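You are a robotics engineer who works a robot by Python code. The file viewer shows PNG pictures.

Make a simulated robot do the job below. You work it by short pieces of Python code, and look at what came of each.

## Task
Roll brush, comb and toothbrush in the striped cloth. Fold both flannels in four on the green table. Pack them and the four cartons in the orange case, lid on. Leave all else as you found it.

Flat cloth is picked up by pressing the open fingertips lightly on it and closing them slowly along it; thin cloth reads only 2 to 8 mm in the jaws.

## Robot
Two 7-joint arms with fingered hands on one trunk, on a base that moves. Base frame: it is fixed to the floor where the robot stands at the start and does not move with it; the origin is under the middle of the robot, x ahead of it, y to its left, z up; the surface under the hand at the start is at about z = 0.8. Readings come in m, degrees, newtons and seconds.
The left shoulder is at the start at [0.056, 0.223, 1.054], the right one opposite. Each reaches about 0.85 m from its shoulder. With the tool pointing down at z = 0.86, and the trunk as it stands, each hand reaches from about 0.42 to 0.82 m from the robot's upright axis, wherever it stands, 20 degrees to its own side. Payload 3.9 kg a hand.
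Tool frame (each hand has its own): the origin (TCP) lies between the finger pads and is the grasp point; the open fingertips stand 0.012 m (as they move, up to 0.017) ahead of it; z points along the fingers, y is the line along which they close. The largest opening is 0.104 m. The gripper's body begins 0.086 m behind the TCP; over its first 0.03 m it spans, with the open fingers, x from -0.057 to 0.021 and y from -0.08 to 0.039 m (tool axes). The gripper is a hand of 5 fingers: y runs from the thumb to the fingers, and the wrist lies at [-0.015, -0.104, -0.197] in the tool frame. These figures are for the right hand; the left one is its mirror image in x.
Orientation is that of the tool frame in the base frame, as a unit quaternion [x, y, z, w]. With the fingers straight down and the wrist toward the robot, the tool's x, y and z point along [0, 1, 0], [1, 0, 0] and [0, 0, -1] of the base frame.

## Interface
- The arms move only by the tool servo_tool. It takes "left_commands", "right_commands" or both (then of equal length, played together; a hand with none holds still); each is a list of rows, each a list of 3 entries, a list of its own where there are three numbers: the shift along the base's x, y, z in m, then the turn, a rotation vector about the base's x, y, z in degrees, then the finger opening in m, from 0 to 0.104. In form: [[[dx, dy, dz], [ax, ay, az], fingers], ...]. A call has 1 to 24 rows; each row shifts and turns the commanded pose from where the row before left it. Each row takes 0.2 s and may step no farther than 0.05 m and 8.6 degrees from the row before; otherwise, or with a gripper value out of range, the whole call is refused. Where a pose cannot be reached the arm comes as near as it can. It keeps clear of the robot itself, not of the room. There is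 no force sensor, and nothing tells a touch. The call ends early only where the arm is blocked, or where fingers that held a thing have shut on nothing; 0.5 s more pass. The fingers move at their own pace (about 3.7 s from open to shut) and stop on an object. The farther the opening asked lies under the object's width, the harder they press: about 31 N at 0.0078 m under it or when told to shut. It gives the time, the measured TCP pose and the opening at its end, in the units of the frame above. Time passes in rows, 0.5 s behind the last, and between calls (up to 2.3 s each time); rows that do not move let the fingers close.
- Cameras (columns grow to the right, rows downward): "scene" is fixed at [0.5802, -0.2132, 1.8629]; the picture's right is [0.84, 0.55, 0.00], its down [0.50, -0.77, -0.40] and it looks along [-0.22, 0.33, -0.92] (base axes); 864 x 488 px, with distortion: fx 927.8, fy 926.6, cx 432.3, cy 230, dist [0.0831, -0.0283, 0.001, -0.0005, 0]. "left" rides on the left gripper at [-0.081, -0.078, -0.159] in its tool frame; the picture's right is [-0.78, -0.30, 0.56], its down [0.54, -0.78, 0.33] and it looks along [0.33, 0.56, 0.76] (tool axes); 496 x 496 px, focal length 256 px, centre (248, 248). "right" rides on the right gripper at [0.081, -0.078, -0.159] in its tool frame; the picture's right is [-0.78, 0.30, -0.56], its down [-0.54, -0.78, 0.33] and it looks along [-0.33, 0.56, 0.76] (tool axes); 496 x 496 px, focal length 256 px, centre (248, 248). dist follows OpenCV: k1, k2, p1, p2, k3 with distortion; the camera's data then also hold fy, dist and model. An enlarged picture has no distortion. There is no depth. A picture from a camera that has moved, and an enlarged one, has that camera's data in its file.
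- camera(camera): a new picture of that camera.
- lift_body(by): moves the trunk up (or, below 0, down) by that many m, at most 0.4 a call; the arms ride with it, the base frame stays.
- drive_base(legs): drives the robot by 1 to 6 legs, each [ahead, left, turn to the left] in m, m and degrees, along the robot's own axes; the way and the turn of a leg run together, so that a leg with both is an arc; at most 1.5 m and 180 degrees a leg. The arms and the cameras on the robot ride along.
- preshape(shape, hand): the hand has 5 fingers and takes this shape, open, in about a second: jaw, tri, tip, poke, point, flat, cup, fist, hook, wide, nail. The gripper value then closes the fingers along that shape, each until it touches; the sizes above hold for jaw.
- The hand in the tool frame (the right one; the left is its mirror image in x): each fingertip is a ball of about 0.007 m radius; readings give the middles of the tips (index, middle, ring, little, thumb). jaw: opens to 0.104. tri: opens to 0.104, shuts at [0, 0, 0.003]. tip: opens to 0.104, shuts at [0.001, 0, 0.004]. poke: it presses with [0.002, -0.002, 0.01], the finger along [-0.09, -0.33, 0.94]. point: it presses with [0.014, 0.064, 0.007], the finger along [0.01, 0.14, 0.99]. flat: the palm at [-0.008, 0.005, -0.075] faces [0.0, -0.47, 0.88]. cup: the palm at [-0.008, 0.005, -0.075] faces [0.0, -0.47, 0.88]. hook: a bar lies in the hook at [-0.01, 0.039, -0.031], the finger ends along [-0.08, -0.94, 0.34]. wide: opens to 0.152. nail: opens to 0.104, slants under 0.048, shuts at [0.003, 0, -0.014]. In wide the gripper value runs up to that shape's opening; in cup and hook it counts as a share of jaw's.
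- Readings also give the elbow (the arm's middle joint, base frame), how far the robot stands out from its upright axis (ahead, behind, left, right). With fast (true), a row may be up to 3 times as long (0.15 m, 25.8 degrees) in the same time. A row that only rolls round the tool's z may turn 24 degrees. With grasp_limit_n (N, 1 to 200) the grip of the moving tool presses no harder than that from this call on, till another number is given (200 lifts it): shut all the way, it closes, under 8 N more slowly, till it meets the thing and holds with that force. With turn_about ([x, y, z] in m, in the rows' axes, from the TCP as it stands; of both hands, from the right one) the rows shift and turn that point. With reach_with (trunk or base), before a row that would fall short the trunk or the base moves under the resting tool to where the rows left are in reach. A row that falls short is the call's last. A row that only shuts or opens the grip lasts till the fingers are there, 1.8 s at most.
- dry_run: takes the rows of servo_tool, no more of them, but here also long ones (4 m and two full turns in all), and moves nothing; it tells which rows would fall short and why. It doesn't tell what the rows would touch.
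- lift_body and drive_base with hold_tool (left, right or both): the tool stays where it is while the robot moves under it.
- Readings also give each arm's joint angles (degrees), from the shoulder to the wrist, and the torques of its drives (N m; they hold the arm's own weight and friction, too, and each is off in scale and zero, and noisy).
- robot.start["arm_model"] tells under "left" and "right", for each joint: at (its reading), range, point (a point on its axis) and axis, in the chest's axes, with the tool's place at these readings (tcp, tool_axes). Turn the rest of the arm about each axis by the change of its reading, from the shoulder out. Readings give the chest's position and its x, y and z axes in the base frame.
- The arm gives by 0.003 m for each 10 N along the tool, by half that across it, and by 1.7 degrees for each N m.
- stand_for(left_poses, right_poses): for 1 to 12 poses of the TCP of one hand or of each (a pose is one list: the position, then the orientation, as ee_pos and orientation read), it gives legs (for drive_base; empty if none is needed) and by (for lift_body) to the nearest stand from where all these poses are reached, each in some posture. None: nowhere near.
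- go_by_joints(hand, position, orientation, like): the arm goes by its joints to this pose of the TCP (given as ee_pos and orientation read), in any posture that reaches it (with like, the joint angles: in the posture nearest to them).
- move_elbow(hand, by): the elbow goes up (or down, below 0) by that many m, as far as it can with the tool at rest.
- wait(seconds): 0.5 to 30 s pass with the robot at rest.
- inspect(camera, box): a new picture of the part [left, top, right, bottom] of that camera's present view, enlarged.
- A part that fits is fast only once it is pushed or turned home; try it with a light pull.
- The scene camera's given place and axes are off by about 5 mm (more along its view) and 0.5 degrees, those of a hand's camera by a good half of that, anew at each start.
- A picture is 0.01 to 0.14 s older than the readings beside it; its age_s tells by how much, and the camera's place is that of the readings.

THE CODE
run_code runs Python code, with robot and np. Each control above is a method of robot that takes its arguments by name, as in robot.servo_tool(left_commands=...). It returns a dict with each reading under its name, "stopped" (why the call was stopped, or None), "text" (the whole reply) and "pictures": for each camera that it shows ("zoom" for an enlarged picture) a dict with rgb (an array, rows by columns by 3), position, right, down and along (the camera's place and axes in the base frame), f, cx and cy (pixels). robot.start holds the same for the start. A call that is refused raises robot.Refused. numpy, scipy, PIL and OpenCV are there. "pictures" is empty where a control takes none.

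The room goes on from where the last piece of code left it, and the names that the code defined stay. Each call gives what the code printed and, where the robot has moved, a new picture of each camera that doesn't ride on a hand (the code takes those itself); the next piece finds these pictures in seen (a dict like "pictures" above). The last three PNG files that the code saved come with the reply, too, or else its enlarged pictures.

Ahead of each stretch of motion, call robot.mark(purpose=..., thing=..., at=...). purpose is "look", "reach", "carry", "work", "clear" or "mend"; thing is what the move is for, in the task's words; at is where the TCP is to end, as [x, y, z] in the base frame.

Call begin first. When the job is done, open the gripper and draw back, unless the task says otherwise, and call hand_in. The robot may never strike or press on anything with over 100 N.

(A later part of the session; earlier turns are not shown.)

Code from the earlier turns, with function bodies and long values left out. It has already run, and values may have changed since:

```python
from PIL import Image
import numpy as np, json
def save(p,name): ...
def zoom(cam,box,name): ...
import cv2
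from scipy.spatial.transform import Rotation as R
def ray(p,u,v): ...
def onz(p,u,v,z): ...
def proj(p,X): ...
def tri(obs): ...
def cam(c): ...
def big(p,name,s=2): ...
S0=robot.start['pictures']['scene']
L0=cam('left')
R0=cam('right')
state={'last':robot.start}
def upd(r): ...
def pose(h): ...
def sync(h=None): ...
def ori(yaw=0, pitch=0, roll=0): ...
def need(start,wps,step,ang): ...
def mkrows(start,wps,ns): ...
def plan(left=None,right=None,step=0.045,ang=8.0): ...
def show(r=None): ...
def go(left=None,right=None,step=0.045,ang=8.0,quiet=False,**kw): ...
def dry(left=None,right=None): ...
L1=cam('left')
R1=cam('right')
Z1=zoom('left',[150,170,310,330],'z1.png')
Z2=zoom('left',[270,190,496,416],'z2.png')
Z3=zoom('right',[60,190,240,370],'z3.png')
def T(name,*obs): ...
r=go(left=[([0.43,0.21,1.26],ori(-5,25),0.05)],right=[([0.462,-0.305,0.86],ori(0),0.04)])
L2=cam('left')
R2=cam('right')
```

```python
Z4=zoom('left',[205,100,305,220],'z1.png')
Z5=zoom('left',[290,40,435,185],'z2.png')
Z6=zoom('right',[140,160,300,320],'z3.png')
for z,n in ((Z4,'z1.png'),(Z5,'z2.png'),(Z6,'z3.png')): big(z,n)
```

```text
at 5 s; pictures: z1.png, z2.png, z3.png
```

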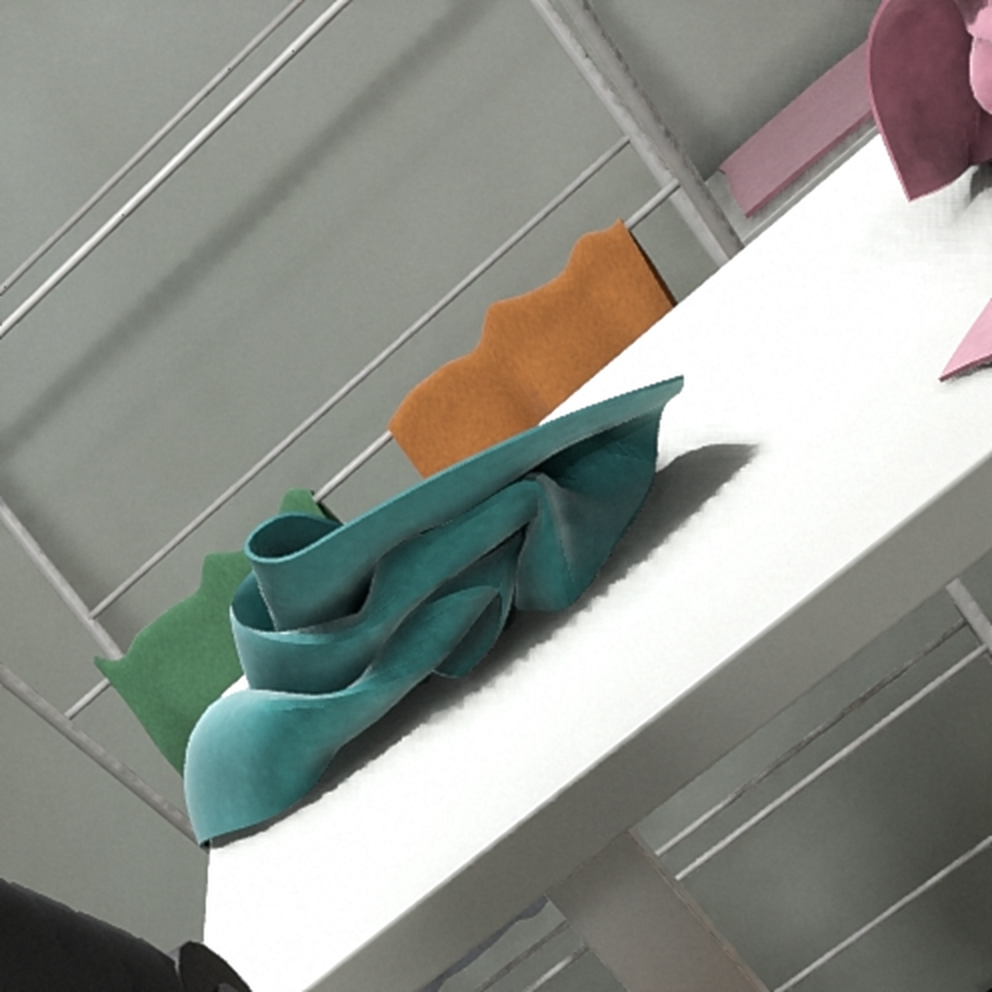

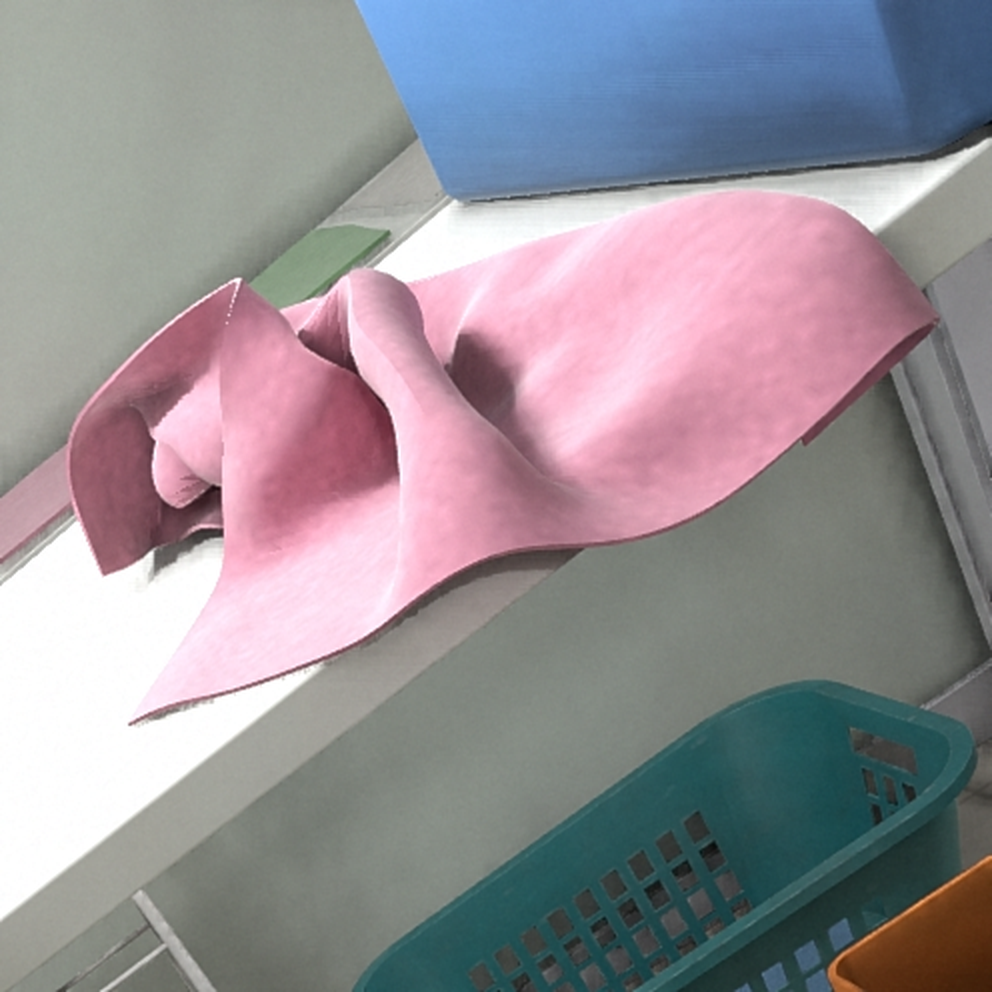

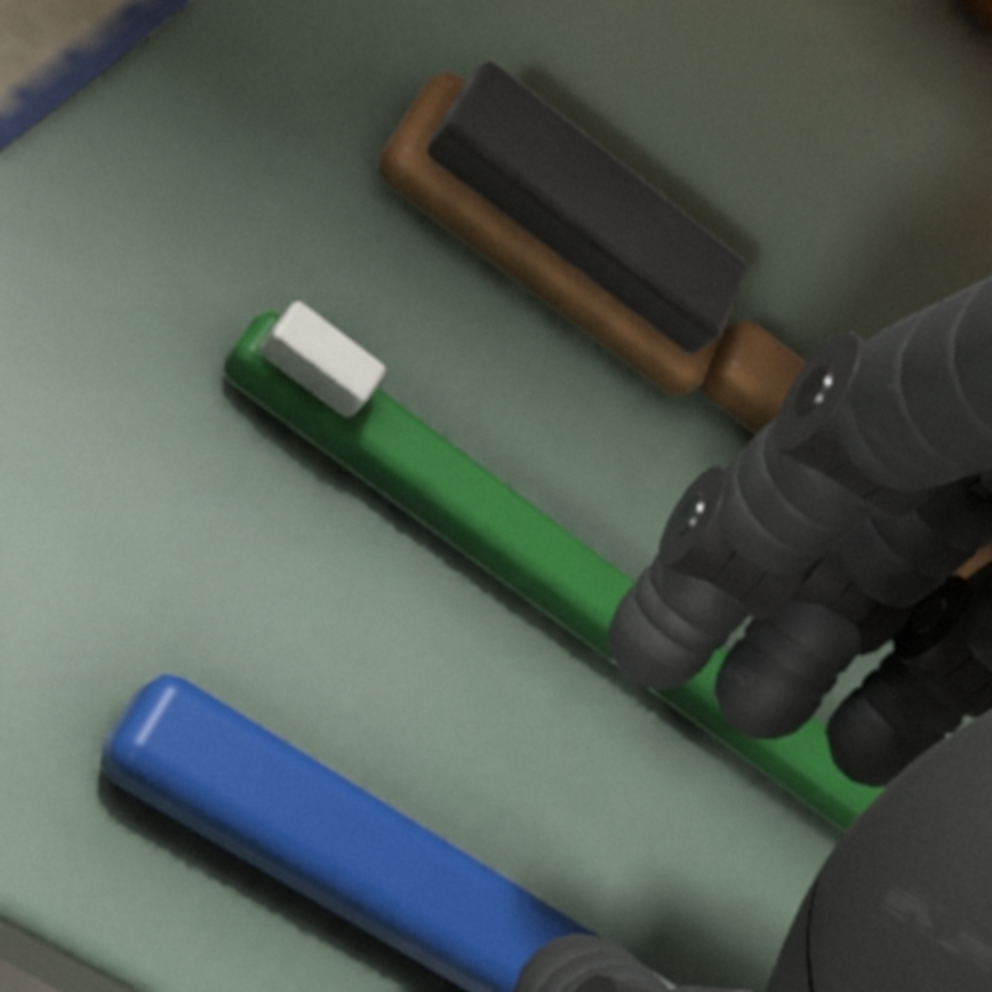

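```python
from scipy.optimize import least_squares
for p in (S0,): p['cam']='scene'
for p in (L0,L1,L2,Z1,Z2,Z4,Z5): p['cam']='left'
for p in (R0,R1,R2,Z3,Z6): p['cam']='right'
CAL={'scene':np.zeros(6),'left':np.zeros(6),'right':np.zeros(6)}
def corr(p,C=None):
    c=(C or CAL)[p['cam']]
    M=np.array([p['right'],p['down'],p['along']],float).T
    M2=M@R.from_rotvec(c[3:],degrees=True).as_matrix()
    q=dict(p); q['position']=np.array(p['position'])+M@c[:3]/1000; q['right'],q['down'],q['along']=M2.T
    return q
OBS={
'tabNR':[(Z2,974,80,2),(R1,399,750,2),(R0,764,905,2),(R2,606,788,2)],
'tabNL':[(S0,554,218,1),(L0,692,514,2),(L2,793,895,2)],
'clNR':[(Z2,863,398,2),(R1,30,532,2),(R0,535,755,2),(R2,153,489,2)],
'clFR':[(Z2,419,372,2),(R1,298,293,2),(R2,436,205,2)],
'clFL':[(Z2,275,680,2),(R0,399,283,2),(L0,766,98,2),(L2,830,561,2)],
'clNL':[(Z2,747,845,2),(R0,163,544,2),(S0,478,353,1)],
'thA':[(Z2,731,289,2),(Z3,297,319,2),(Z6,361,401,2)],
'thB':[(Z2,710,308,2),(Z3,251,256,2),(Z6,298,301,2)],
'thC':[(Z3,317,297,2),(Z6,386,369,2),(Z2,715,288,2)],
'br1':[(Z2,598,303,2),(Z3,426,81,2),(Z6,488,61,2)],
'br2':[(Z2,630,304,2),(Z3,385,127,2),(Z6,440,132,2)],
'br3':[(Z3,627,210,2),(Z6,748,263,2),(Z2,619,237,2)],
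'combS':[(Z2,888,108,2),(Z3,747,835,2)],
'caseFR':[(Z2,243,112,2),(R1,620,278,2),(R0,848,425,2),(R2,781,211,2)],
'caseFL':[(Z2,78,382,2),(R1,362,17,2),(R0,664,220,2),(L2,822,364,2)],
'lidNR':[(Z2,314,499,2),(R1,175,150,2),(R0,537,362,2),(L2,922,488,2)],
'lidFR':[(Z2,108,471,2),(R0,589,248,2),(L2,818,415,2)],
'lidNL':[(Z2,93,980,2),(R0,165,39,2),(L0,541,248,2),(S0,772,351,1),(L2,671,624,2)],
'pink':[(Z1,437,524,2),(S0,863,403,1),(Z5,129,724,2)],
'pink2':[(Z1,812,222,2),(Z5,938,320,2)],
'teal':[(Z1,261,574,2),(Z4,683,377,2)],
'blue':[(Z1,373,159,2),(L2,684,76,2)],
'rack':[(L0,470,323,2),(L1,441,896,2),(L2,590,579,2)],
'wsh':[(R0,895,338,2),(R1,745,231,2),(R2,864,184,2)],
'bis':[(S0,576,240,1),(L0,660,363,2),(L1,746,884,2),(L2,762,767,2)],
}
def BA(OBS,verbose=True):
    names=list(OBS); cams=['scene','left','right']
    X0=[tri([(p,u/s,v/s) for p,u,v,s in OBS[n]])[0] for n in names]
    sig={'scene':np.array([5,5,8,.5,.5,.5]),'left':np.array([2.5,2.5,4,.3,.3,.3]),'right':np.array([2.5,2.5,4,.3,.3,.3])}
    def res(x):
        C={c:x[6*i:6*i+6] for i,c in enumerate(cams)}; out=[C[c]/sig[c] for c in cams]
        for k,n in enumerate(names):
            X=x[18+3*k:21+3*k]
            for p,u,v,s in OBS[n]:
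                sg=0.6 if p['f']<300 else (1.0 if p['cam']=='scene' else 1.0)
                out.append((proj(corr(p,C),X)-[u/s,v/s])/sg)
        return np.concatenate(out)
    sol=least_squares(res,np.concatenate([np.zeros(18)]+X0),loss='soft_l1',x_scale=np.r_[np.ones(18),np.ones(3*len(names))*1e-3])
    for i,c in enumerate(cams): CAL[c]=sol.x[6*i:6*i+6]; print(c,CAL[c])
    P={n:sol.x[18+3*k:21+3*k] for k,n in enumerate(names)}
    if verbose:
        for n in names: print(n,P[n],[np.round(proj(corr(p),P[n])-[u/s,v/s],1).tolist() for p,u,v,s in OBS[n]])
    return P
P=BA(OBS)
```

```text
scene [ 5.8012  0.193  -0.1234 -0.6147 -0.2733 -0.0542]
left [-0.3765 -1.6218 -2.5965 -0.1981  0.0231  0.1691]
right [ 1.4814  0.6494  1.4113 -0.5195 -0.2076 -0.102 ]
tabNR [ 0.428  -0.4404  0.7996] [[-1.3, -0.5], [-0.1, 0.2], [-0.2, -0.0], [-0.1, 0.2]]
tabNL [0.4547 0.258  0.7948] [[-0.3, 0.3], [-0.3, -0.2], [0.1, 0.3]]
clNR [ 0.4529 -0.1899  0.8031] [[-0.5, 0.2], [-0.2, 0.1], [-0.2, 0.5], [0.3, -0.1]]
clFR [ 0.7048 -0.2074  0.8024] [[0.2, -0.1], [-0.1, -0.9], [0.1, 0.4]]
clFL [0.7195 0.0407 0.8023] [[-0.0, -0.6], [0.1, -0.2], [0.3, 0.3], [-0.4, 0.1]]
clNL [0.4676 0.0581 0.7989] [[-0.3, 0.2], [0.1, 0.0], [-0.5, -0.1]]
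thA [ 0.5187 -0.2591  0.8176] [[-0.1, 0.2], [0.0, 0.8], [0.0, -0.4]]
thB [ 0.526  -0.2435  0.8194] [[0.2, -0.1], [0.3, 0.2], [-0.2, -0.2]]
thC [ 0.5255 -0.2599  0.8185] [[0.4, 0.5], [-0.2, -0.6], [1.1, 0.1]]
br1 [ 0.5887 -0.2496  0.821 ] [[0.1, 0.1], [-0.2, -0.8], [0.2, 0.4]]
br2 [ 0.5719 -0.249   0.8181] [[-0.7, 0.8], [-0.4, 1.5], [0.4, -0.4]]
br3 [ 0.5883 -0.3079  0.8216] [[0.0, -0.6], [-0.0, 0.3], [0.3, -0.1]]
combS [ 0.4625 -0.4123  0.8102] [[-0.2, 0.0], [-0.0, 0.1]]
caseFR [ 0.9073 -0.4421  0.8933] [[1.2, -0.3], [-0.1, -0.3], [-0.2, -0.8], [0.2, 0.3]]
caseFL [ 0.9226 -0.1213  0.892 ] [[1.1, 1.0], [0.6, -0.2], [-0.1, -0.4], [0.4, 0.1]]
lidNR [ 0.7347 -0.085   0.815 ] [[0.1, 0.0], [0.0, -0.1], [-0.4, 0.3], [-0.1, -1.1]]
lidFR [ 0.9327 -0.0918  0.815 ] [[0.3, -0.6], [-0.3, 0.0], [-0.3, -0.2]]
lidNL [0.7491 0.2427 0.813 ] [[-1.2, -1.5], [0.1, 0.3], [-0.2, 0.2], [-0.6, -0.3], [-1.2, 0.7]]
pink [0.754  0.0703 1.214 ] [[0.5, 0.0], [0.2, -0.1], [-0.1, -0.1]]
pink2 [ 0.6875 -0.0947  1.1927] [[0.2, 0.2], [-0.1, -0.1]]
teal [0.8103 0.1103 1.236 ] [[0.3, 0.3], [-0.1, -0.2]]
blue [ 0.9477 -0.1256  1.2834] [[0.0, 0.0], [-0.0, -0.0]]
rack [1.8119 0.5875 0.0023] [[-0.2, 0.1], [0.3, 0.1], [0.0, -0.5]]
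wsh [ 1.2618 -0.6299  0.8983] [[0.7, -0.6], [-0.2, 0.5], [-0.2, 0.0]]
bis [0.5134 0.2188 0.8809] [[13.8, 0.5], [0.4, -7.4], [0.9, 0.3], [-1.7, 2.2]]
at 5 s; pictures: none, as the robot has not moved
```

```python
del OBS['bis']
P=BA(OBS,False)
for n in ('tabNR','tabNL','clNR','clFR','clFL','clNL','thB','br1','combS','rack'): print(n,P[n])
def cam(c):
    p=robot.camera(camera=c)['pictures'][c]; p['cam']=c; return p
def zoom(c,box,name=None,s=2):
    p=robot.inspect(camera=c,box=box)['pictures']['zoom']; p['cam']=c
    if name: big(p,name,1 if c=='scene' else s)
    return p
def T(name,*obs):
    X,e=tri([(corr(p),u/s,v/s) for p,u,v,s in obs]); print(name,X,[x.tolist() for x in e]); return X
def Zp(p,u,v,z,s=2): return onz(corr(p),u/s,v/s,z)
T('comb handle top L near',(Z3,104,557,2),(Z6,139,744,2))
T('comb handle top L far',(Z3,134,516,2),(Z6,173,686,2))
for n,(u,v,z) in dict(combLn=(104,557,.81),combLf=(134,516,.81),combRn=(420,718,.81),combRf=(452,675,.81),thEn=(738,622,.81),thEf=(757,592,.81),thLn=(305,345,.81),thLf=(328,314,.81),brEn=(862,440,.812),brEf=(888,408,.812),brHn=(612,285,.812),brHf=(640,250,.812),headLn=(355,148,.808),headLf=(405,87,.808),headRn=(582,283,.808)).items():
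    print(n,Zp(Z3,u,v,z))
# fingertips as the camera should see them
r=state['last'];p,q=pose('right')
print([ (proj(corr(Z6),p+q.apply(t))*2).round() for t in r['right_fingertips']])
```

```text
scene [ 4.0782 -0.9999  0.4543 -0.6102 -0.2394 -0.0813]
left [-0.8809 -0.7974 -1.3349 -0.1731  0.1221  0.1531]
right [ 0.9564  0.581   1.0241 -0.5442 -0.2219 -0.1018]
tabNR [ 0.4275 -0.4398  0.7996]
tabNL [0.4537 0.2582 0.7967]
clNR [ 0.4525 -0.1893  0.8031]
clFR [ 0.704  -0.207   0.8026]
clFL [0.7194 0.0411 0.8017]
clNL [0.4668 0.0585 0.8007]
thB [ 0.5255 -0.2429  0.8194]
br1 [ 0.5882 -0.249   0.8211]
combS [ 0.462  -0.4118  0.8101]
rack [1.8118 0.5855 0.    ]
comb handle top L near [ 0.4556 -0.2557  0.8154] [[-0.1, -1.2], [0.3, 1.8]]
comb handle top L far [ 0.4651 -0.2557  0.815 ] [[-0.1, -0.4], [0.2, 0.6]]
combLn [ 0.4562 -0.2556  0.81  ]
combLf [ 0.4661 -0.2554  0.81  ]
combRn [ 0.4542 -0.3283  0.81  ]
combRf [ 0.4654 -0.3297  0.81  ]
thEn [ 0.5081 -0.3866  0.81  ]
thEf [ 0.5176 -0.3879  0.81  ]
thLn [ 0.5168 -0.2626  0.81  ]
thLf [ 0.5261 -0.2626  0.81  ]
brEn [ 0.5709 -0.3968  0.812 ]
brEf [ 0.5842 -0.4001  0.812 ]
brHn [ 0.5711 -0.3151  0.812 ]
brHf [ 0.5846 -0.3167  0.812 ]
headLn [ 0.5681 -0.2447  0.808 ]
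headLf [ 0.5905 -0.2451  0.808 ]
headRn [ 0.569  -0.3086  0.808 ]
[array([649., 629.]), array([750., 688.]), array([867., 738.]), array([1017.,  762.]), array([ 558., 1040.])]
at 5 s; pictures: none, as the robot has not moved
```

```python
from PIL import ImageDraw
def ortho(p,z,xr=(0.40,0.96),yr=(-0.47,0.29),ppm=1500,name=None,grid=0.05,marks=()):
    q=corr(p)
    H=int((xr[1]-xr[0])*ppm);W=int((yr[1]-yr[0])*ppm)
    xs=xr[1]-(np.arange(H)+.5)/ppm; ys=yr[1]-(np.arange(W)+.5)/ppm
    X=np.stack([np.repeat(xs,W),np.tile(ys,H),np.full(H*W,z)],1)
    uv=proj(q,X).reshape(H,W,2).astype(np.float32)-0.5
    uv[((X-q['position'])@q['along']<0.02).reshape(H,W)]=-10
    im=cv2.remap(p['rgb'],uv[...,0],uv[...,1],cv2.INTER_CUBIC)
    I=Image.fromarray(im).convert('RGBA'); O=Image.new('RGBA',I.size,(0,0,0,0)); d=ImageDraw.Draw(O)
    if grid:
        for x in np.arange(np.ceil(xr[0]/grid-1e-6)*grid,xr[1],grid):
            v=(xr[1]-x)*ppm; d.line([(0,v),(W,v)],fill=(255,255,0,90)); d.text((2,v-11),'%.2f'%x,fill=(255,0,0,255))
        for y in np.arange(np.ceil(yr[0]/grid-1e-6)*grid,yr[1],grid):
            u=(yr[1]-y)*ppm; d.line([(u,0),(u,H)],fill=(255,255,0,90)); d.text((u+2,2),'%.2f'%y,fill=(255,0,0,255))
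    for m in marks:
        u=(yr[1]-m[1])*ppm;v=(xr[1]-m[0])*ppm; d.ellipse([u-4,v-4,u+4,v+4],outline=(255,0,0,255),width=2)
    I=Image.alpha_composite(I,O).convert('RGB')
    if name: I.save(name)
    return I
ortho(Z2,0.802,name='o1.png');
```

```text
at 5 s; pictures: o1.png
```

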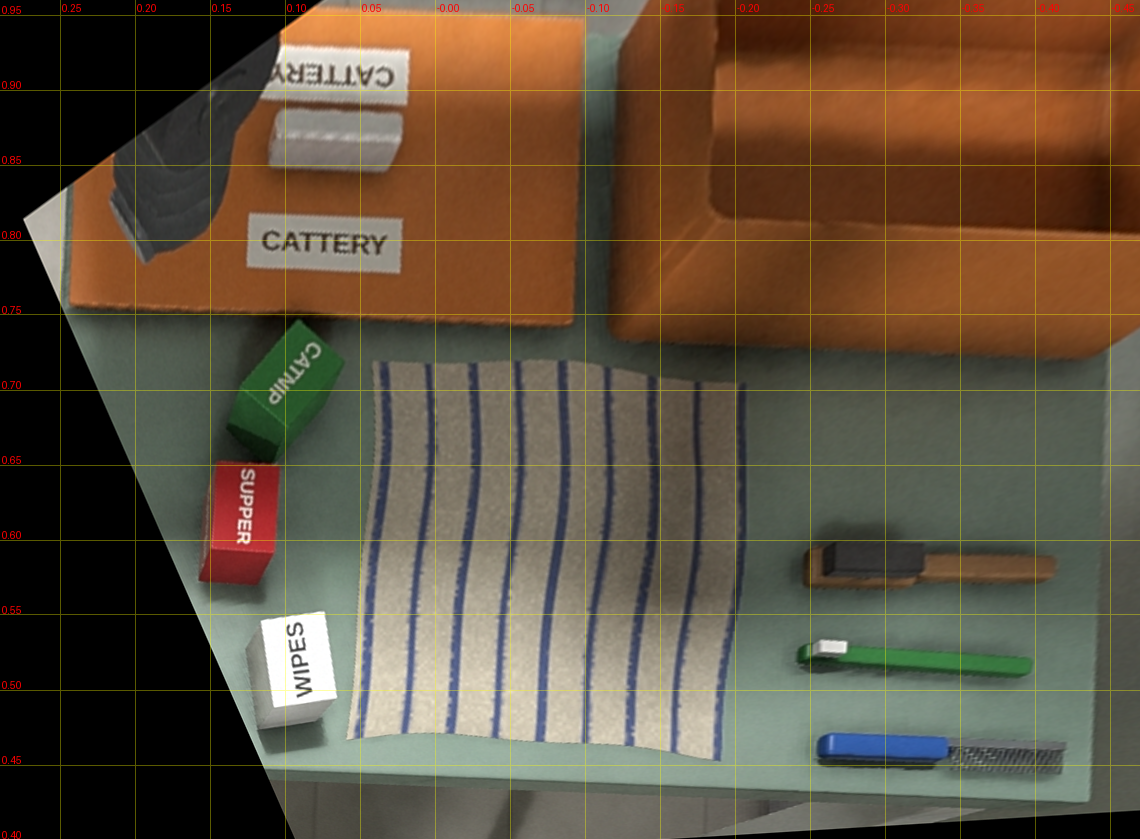

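```python
robot.mark(purpose="reach",thing="comb",at=[0.4605,-0.303,0.813])
r=go(right=[([0.461,-0.303,0.825],None,0.036),([0.461,-0.303,0.8125],None,None),(None,None,0.0)],grasp_limit_n=12)
print(r['right_fingertips'])
robot.mark(purpose="carry",thing="comb",at=[0.541,-0.046,0.816])
r=go(right=[([0.465,-0.295,0.85],None,None,0.02)])
print(r['right_fingertips'])
R3=cam('right');big(R3,'right.png')
```

```text
left [0.4293 0.2084 1.2615] err mm [-0.7 -1.6  1.5] deg [ 0.1 -0.1  0.3] w 0.0498 J [130.4, 47.7, -51.7, 110.0, 77.5, -106.3, 51.3] elb [0.249, 0.455, 1.184]
right [ 0.4603 -0.303   0.8143] err mm [-0.7  0.   1.8] deg [0.  0.2 0. ] w 0.007 J [84.7, 76.9, -82.5, 127.3, 52.4, -64.7, 58.4] elb [0.148, -0.538, 1.033]
t 7.3 base [0.002, 0.0008, -0.1] chest [0.018, -0.0004, 1.0597]
[[0.0052, 0.0103, 0.0048], [-0.0111, 0.0091, 0.0026], [-0.0283, 0.0056, 0.0009], [-0.042, 0.0044, -0.0118], [0.0003, -0.0159, 0.0031]]
left [0.4295 0.2086 1.2615] err mm [-0.5 -1.4  1.5] deg [ 0.1 -0.1  0.3] w 0.0498 J [130.4, 47.7, -51.7, 110.0, 77.5, -106.3, 51.3] elb [0.249, 0.455, 1.184]
right [ 0.4643 -0.2953  0.8514] err mm [-0.7 -0.3  1.4] deg [-0.1  0.2 -0.1] w 0.0068 J [88.6, 75.4, -78.8, 127.6, 58.1, -70.3, 56.7] elb [0.157, -0.535, 1.039]
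t 8.1 base [0.002, 0.0008, -0.1] chest [0.0182, -0.0003, 1.0597]
[[0.0052, 0.0103, 0.0048], [-0.0111, 0.0091, 0.0026], [-0.0282, 0.0066, 0.0009], [-0.042, 0.0044, -0.0118], [0.0003, -0.0159, 0.0031]]
at 8 s; pictures: scene, right.png
```

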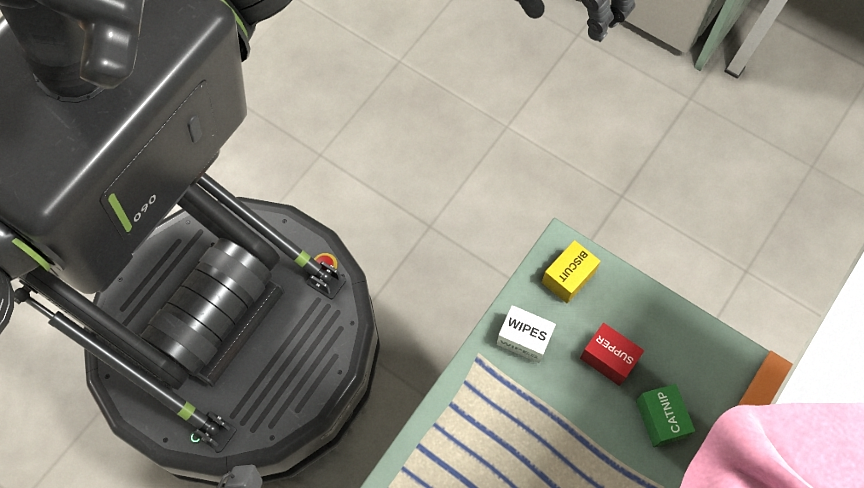

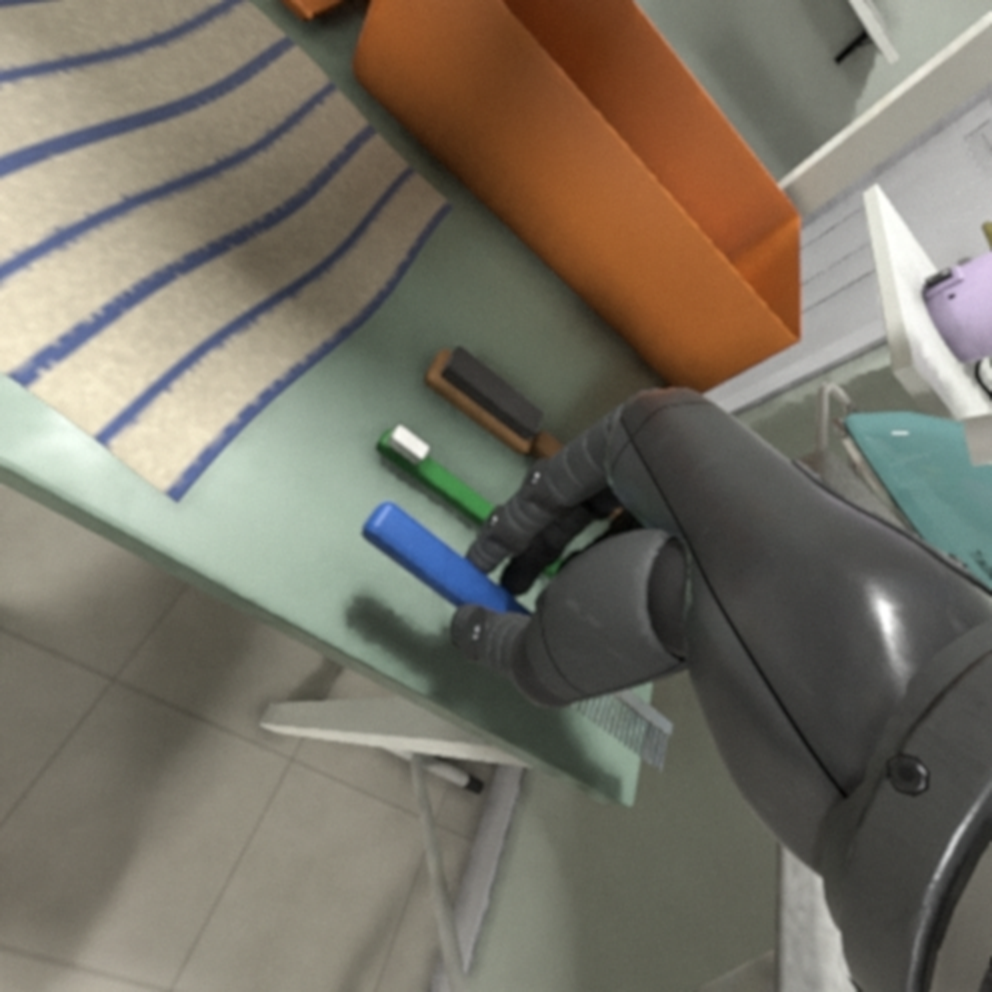

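```python
a=Zp(R3,384,519,0.849);b=Zp(R3,672,724,0.846);print(a,b,pose('right')[0])
yaw=np.degrees(np.arctan2(-(a[0]-(b[0]-0.002)),a[1]-b[1]));print('comb yaw',yaw)
dy=float(np.clip(-2.5-yaw,-6,6))
r=go(right=[([0.535,-0.07,0.85],ori(dy),None),([0.543,-0.047,0.83],None,None),([0.543,-0.047,0.815],None,None,0.008)],
     left=[([0.44,0.19,1.06],ori(-20,8),None),([0.44,0.19,1.04],ori(-22,5),None),([0.44,0.19,1.02],ori(-25,0),None)])
robot.mark(purpose="clear",thing="comb",at=[0.543,-0.047,0.85])
r=go(right=[(None,None,0.034),([0.545,-0.055,0.85],None,None,0.02)])
R4=cam('right');big(R4,'right.png');L4=cam('left');big(L4,'left.png')
```

```text
[ 0.4669 -0.2497  0.849 ] [ 0.456  -0.4076  0.846 ] [ 0.4643 -0.2953  0.8514]
comb yaw -4.6994100804810275
left [0.4398 0.1897 1.0216] err mm [-0.2 -0.3  1.6] deg [ 0.1  0.1 -0. ] w 0.0498 J [105.2, 58.4, -61.5, 122.8, 86.9, -88.1, 39.8] elb [0.241, 0.493, 1.082]
right [ 0.5427 -0.0475  0.8162] err mm [-0.3 -0.5  1.2] deg [ 0.  -0.2  0.2] w 0.0061 J [89.9, 27.9, -85.6, 105.8, 45.8, -82.7, 76.7] elb [0.352, -0.359, 1.006]
t 11.1 base [0.002, 0.0008, -0.1] chest [0.0193, 0.0009, 1.0597]
left [0.4396 0.1896 1.0218] err mm [-0.4 -0.4  1.8] deg [ 0.1  0.1 -0. ] w 0.0498 J [105.2, 58.4, -61.5, 122.8, 86.9, -88.1, 39.7] elb [0.241, 0.493, 1.082]
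right [ 0.5442 -0.0558  0.8513] err mm [-0.8 -0.8  1.3] deg [ 0.  -0.2  0.2] w 0.0333 J [92.7, 29.1, -82.7, 106.6, 49.8, -85.1, 74.4] elb [0.351, -0.365, 1.022]
t 13.2 base [0.002, 0.0008, -0.1] chest [0.0191, 0.0008, 1.0597]
at 13 s; pictures: scene, right.png, left.png
```

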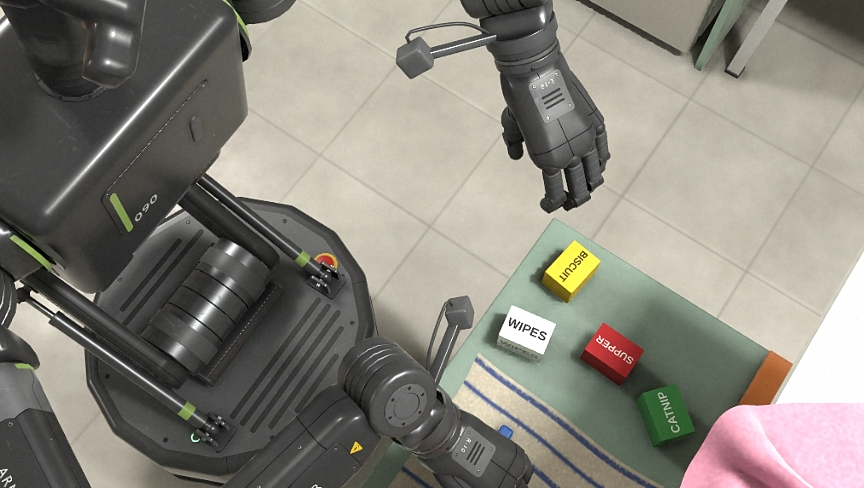

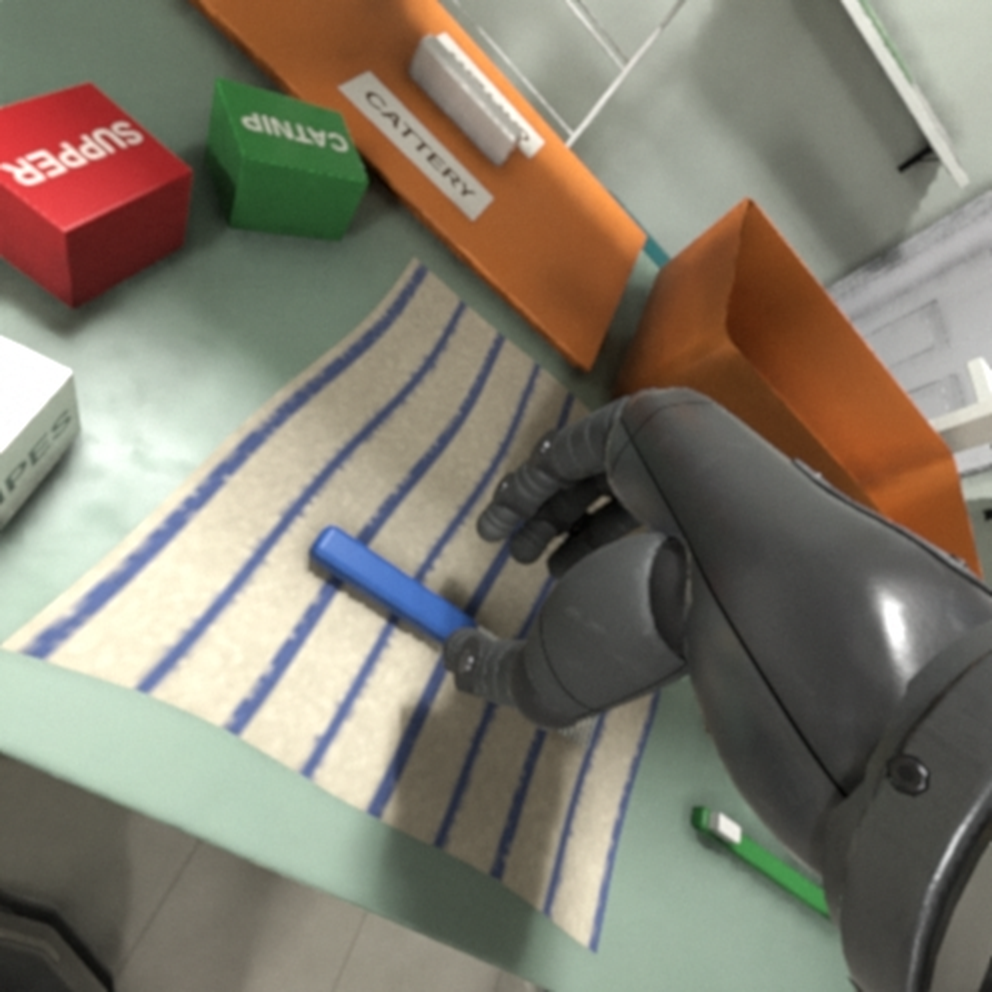

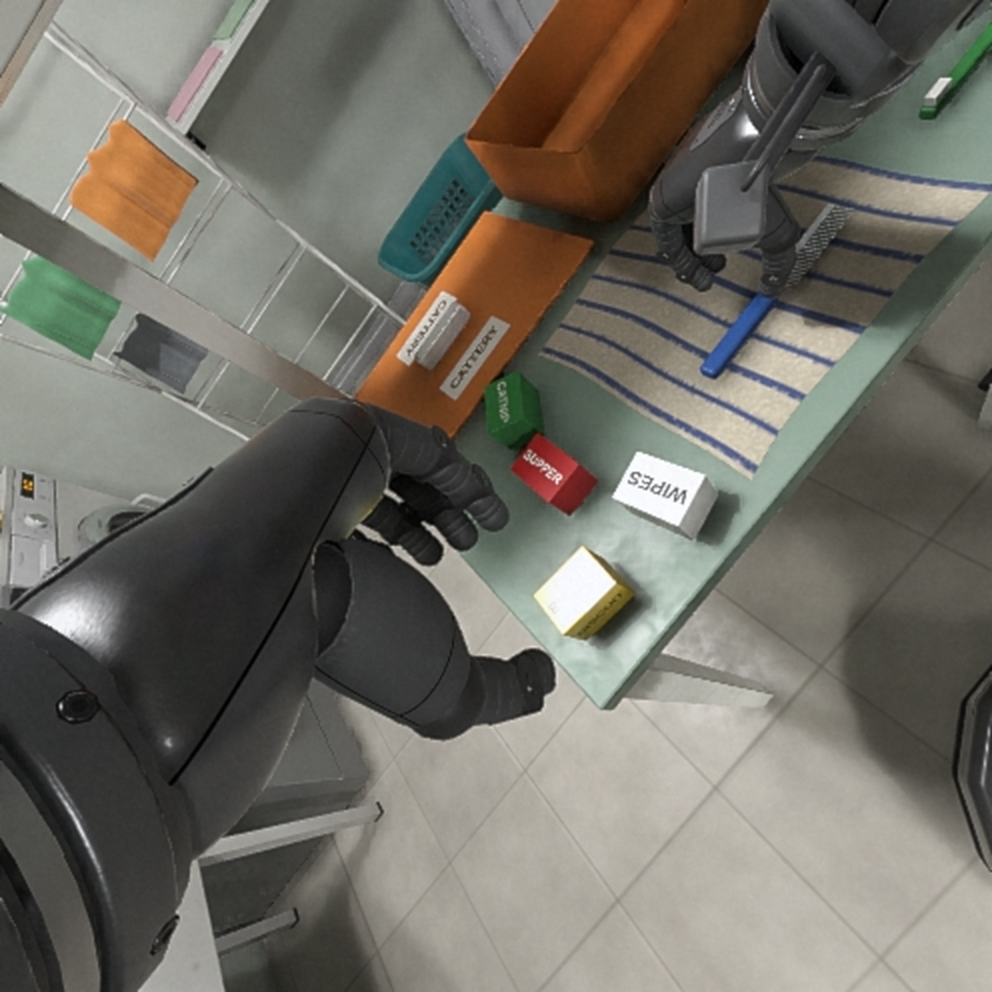

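```python
robot.mark(purpose="reach",thing="brush",at=[0.580,-0.327,0.813])
r=go(right=[([0.577,-0.31,0.855],ori(3),0.036),([0.580,-0.327,0.835],None,None),([0.580,-0.327,0.8115],None,None,0.012),(None,None,0.0)],grasp_limit_n=15)
print(r['right_fingertips'])
robot.mark(purpose="carry",thing="brush",at=[0.565,-0.08,0.825])
r=go(right=[([0.580,-0.318,0.85],None,None,0.02)])
print(r['right_fingertips'])
R5=cam('right');big(R5,'right.png');Z7=zoom('left',[320,60,496,236],'z1.png')
ortho(Z7,0.812,(0.44,0.66),(-0.22,0.08),3000,'o1.png',0.02);
```

```text
left [0.4397 0.1876 1.0215] err mm [-0.3 -2.4  1.5] deg [ 0.3  0.  -0. ] w 0.0498 J [105.2, 58.3, -61.6, 122.8, 86.8, -88.1, 39.9] elb [0.242, 0.492, 1.082]
right [ 0.5792 -0.3283  0.8129] err mm [-0.8 -1.3  1.4] deg [ 0.2 -0.1 -0. ] w 0.0082 J [87.2, 63.8, -81.6, 99.6, 61.8, -57.8, 39.4] elb [0.216, -0.508, 1.022]
t 17.5 base [0.002, 0.0008, -0.1] chest [0.0188, -0.0003, 1.0594]
[[0.0047, 0.0106, 0.0057], [-0.0113, 0.0091, 0.003], [-0.0282, 0.0059, 0.0008], [-0.0427, 0.0061, -0.0112], [0.0016, -0.0156, 0.0027]]
left [0.4398 0.1876 1.0215] err mm [-0.2 -2.4  1.5] deg [ 0.3  0.  -0. ] w 0.0498 J [105.2, 58.3, -61.6, 122.8, 86.8, -88.1, 39.9] elb [0.242, 0.492, 1.082]
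right [ 0.5802 -0.319   0.8507] err mm [ 0.2 -1.   0.7] deg [ 0.1 -0.1 -0. ] w 0.008 J [90.6, 62.9, -79.3, 100.6, 64.3, -63.3, 38.9] elb [0.222, -0.506, 1.032]
t 18.4 base [0.002, 0.0008, -0.1] chest [0.019, -0.0003, 1.0594]
[[0.0064, 0.0108, 0.005], [-0.0113, 0.0091, 0.003], [-0.0282, 0.0059, 0.0008], [-0.0427, 0.0061, -0.0112], [0.0007, -0.0165, 0.003]]
at 18 s; pictures: scene, right.png, z1.png, o1.png
```

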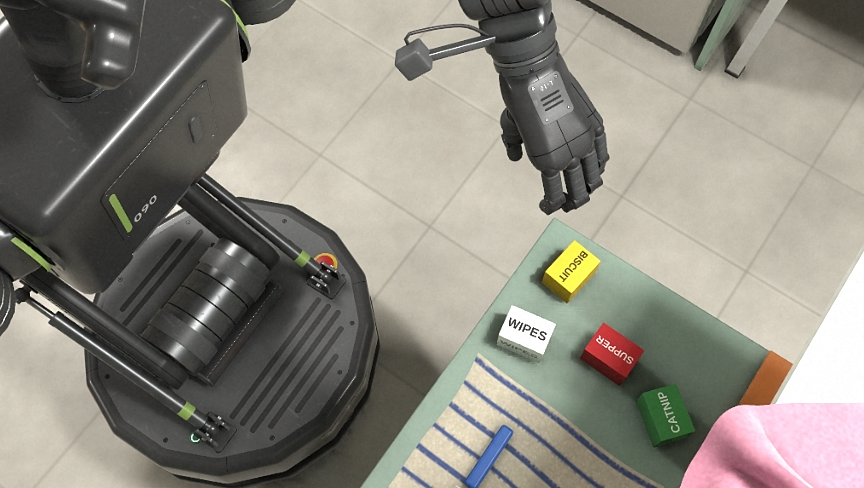

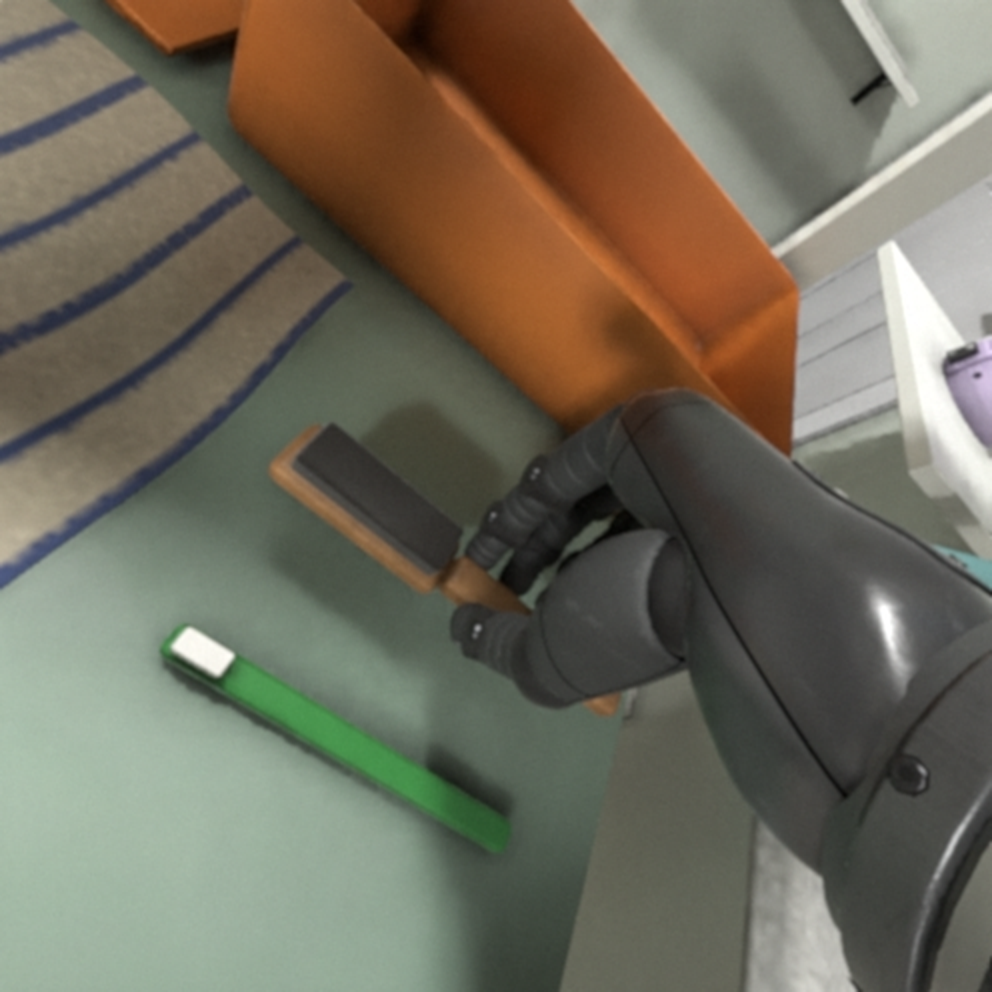

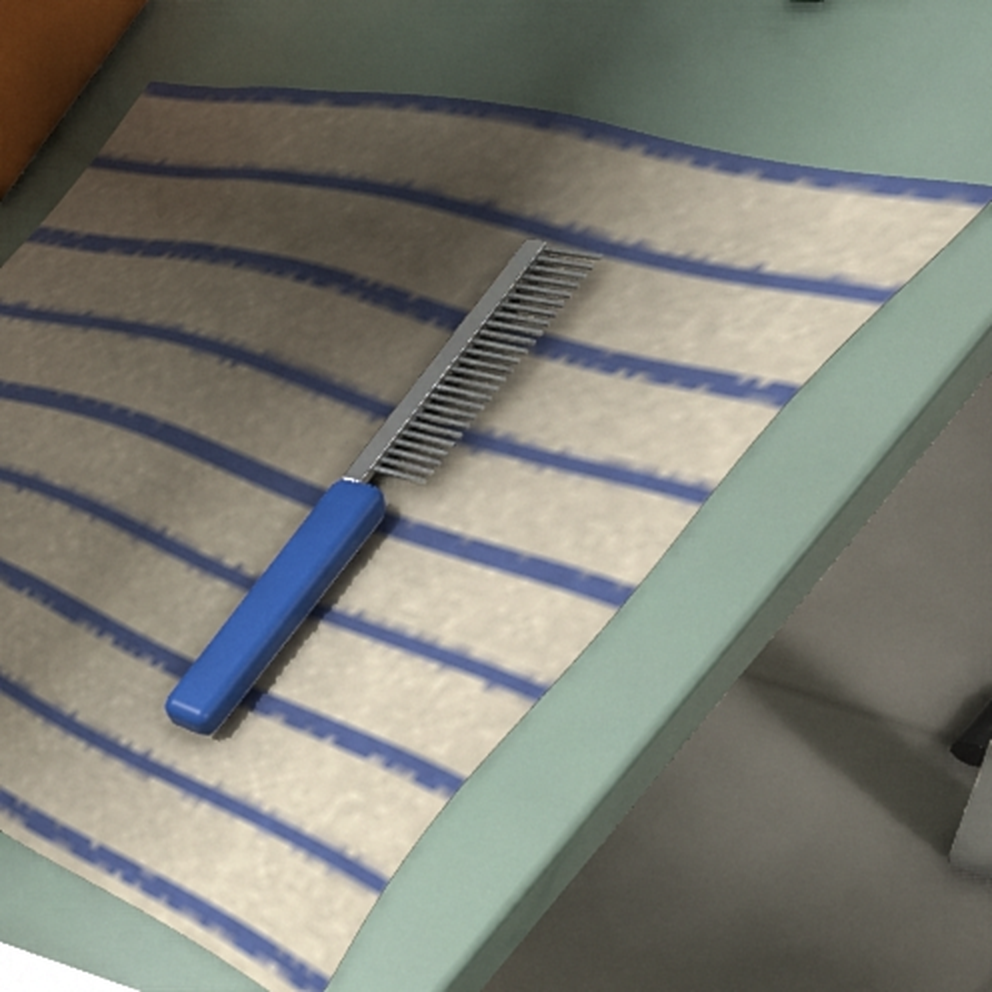

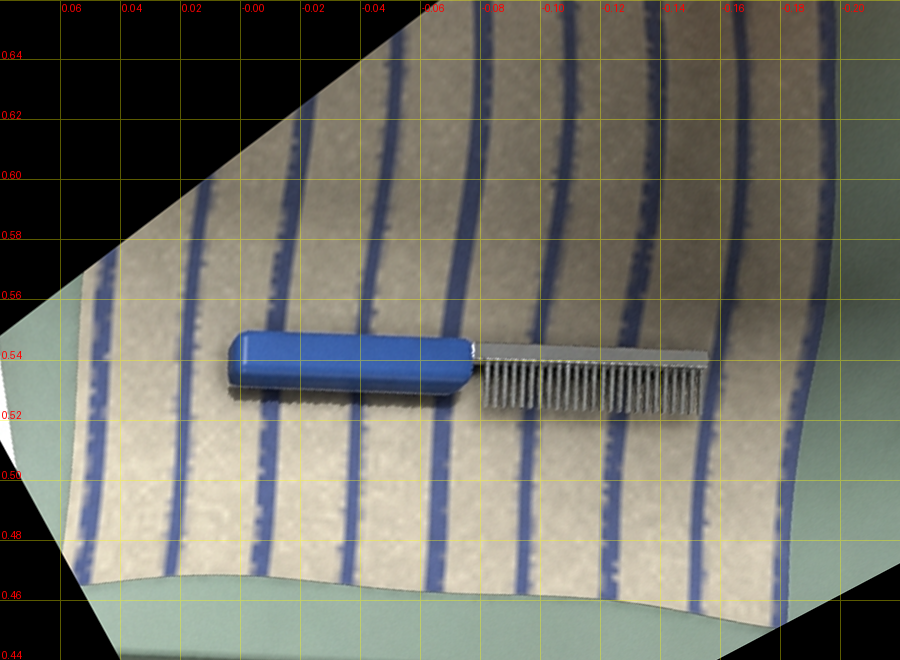

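```python
a=Zp(R5,332,422,0.8587);b=Zp(R5,464,528,0.8587);p,q=pose('right');print(a,b,p)
yaw=np.degrees(np.arctan2(-(a[0]-b[0]),a[1]-b[1]));print('brush yaw',yaw)
dy=float(np.clip(-2.2-yaw,-4,4))
head=(a+b)/2+np.array([-0.0095,0,0]); off=R.from_euler('z',dy,degrees=True).apply(head-p); print(off)
tx=0.5625-off[0]+0.0005; print(tx)
r=go(right=[([tx,-0.11,0.85],ori(3+dy),None),([tx,-0.086,0.835],None,None),([tx,-0.086,0.8215],None,None,0.008)])
robot.mark(purpose="clear",thing="brush",at=[tx,-0.09,0.855])
r=go(right=[(None,None,0.028),([tx,-0.092,0.855],None,None,0.02)])
robot.mark(purpose="reach",thing="toothbrush",at=[0.520,-0.312,0.812])
r=go(right=[([0.522,-0.29,0.855],ori(0.5),0.032),([0.5205,-0.309,0.835],None,None),([0.5205,-0.309,0.811],None,None,0.012),(None,None,0.0)],grasp_limit_n=10)
print(r['right_fingertips'])
robot.mark(purpose="carry",thing="toothbrush",at=[0.545,-0.07,0.83])
r=go(right=[([0.522,-0.30,0.85],None,None,0.02)])
R6=cam('right');big(R6,'right.png');Z7=zoom('left',[320,60,496,236],'z1.png')
ortho(Z7,0.812,(0.44,0.66),(-0.22,0.08),3000,'o1.png',0.02);
```

```text
[ 0.5937 -0.2404  0.8587] [ 0.5899 -0.2979  0.8587] [ 0.5802 -0.319   0.8507]
brush yaw -3.7821547992982962
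[0.0007 0.0499 0.008 ]
0.5622510965877988
left [0.4398 0.1886 1.0213] err mm [-0.2 -1.4  1.3] deg [ 0.1  0.1 -0. ] w 0.0498 J [105.0, 58.4, -61.7, 122.9, 86.7, -88.0, 39.9] elb [0.241, 0.493, 1.083]
right [ 0.5619 -0.0869  0.8228] err mm [-0.4 -0.9  1.3] deg [-0.   0.2 -0.1] w 0.008 J [89.8, 33.7, -84.1, 104.5, 48.4, -77.8, 68.8] elb [0.336, -0.388, 1.011]
t 21.1 base [0.002, 0.0008, -0.1] chest [0.0188, 0.0007, 1.0608]
left [0.4398 0.1886 1.0213] err mm [-0.2 -1.4  1.3] deg [ 0.1  0.1 -0. ] w 0.0498 J [105.0, 58.4, -61.7, 122.9, 86.7, -87.9, 39.9] elb [0.241, 0.493, 1.083]
right [ 0.5615 -0.0924  0.8567] err mm [-0.8 -0.4  1.7] deg [-0.   0.2 -0.1] w 0.0272 J [92.6, 34.5, -81.5, 105.3, 52.2, -80.5, 66.7] elb [0.336, -0.392, 1.026]
t 23.2 base [0.002, 0.0008, -0.1] chest [0.0187, 0.0007, 1.0608]
left [0.4397 0.1877 1.0215] err mm [-0.3 -2.3  1.5] deg [ 0.3  0.  -0. ] w 0.0498 J [105.0, 58.3, -61.7, 122.8, 86.7, -88.0, 39.8] elb [0.242, 0.492, 1.083]
right [ 0.52   -0.3101  0.8128] err mm [-0.5 -1.1  1.8] deg [-0.2  0.1  0.3] w 0.0042 J [86.4, 69.7, -82.8, 114.5, 55.6, -62.1, 51.6] elb [0.186, -0.523, 1.027]
t 27.1 base [0.002, 0.0008, -0.1] chest [0.0182, -0.0002, 1.0604]
[[0.0057, 0.0108, 0.0037], [-0.0108, 0.0079, 0.0045], [-0.0277, 0.0059, 0.0001], [-0.0427, 0.0058, -0.0119], [0.0008, -0.0117, 0.0034]]
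left [0.4398 0.1877 1.0215] err mm [-0.2 -2.3  1.5] deg [ 0.3  0.  -0. ] w 0.0498 J [105.0, 58.3, -61.7, 122.8, 86.7, -88.0, 39.8] elb [0.241, 0.493, 1.083]
right [ 0.5217 -0.3002  0.851 ] err mm [-0.3 -0.2  1. ] deg [-0.2  0.1  0.1] w 0.0034 J [90.0, 68.5, -79.8, 115.3, 59.7, -67.7, 50.6] elb [0.193, -0.521, 1.036]
t 28.8 base [0.002, 0.0008, -0.1] chest [0.0184, -0.0003, 1.0604]
at 29 s; pictures: scene, right.png, z1.png, o1.png
```

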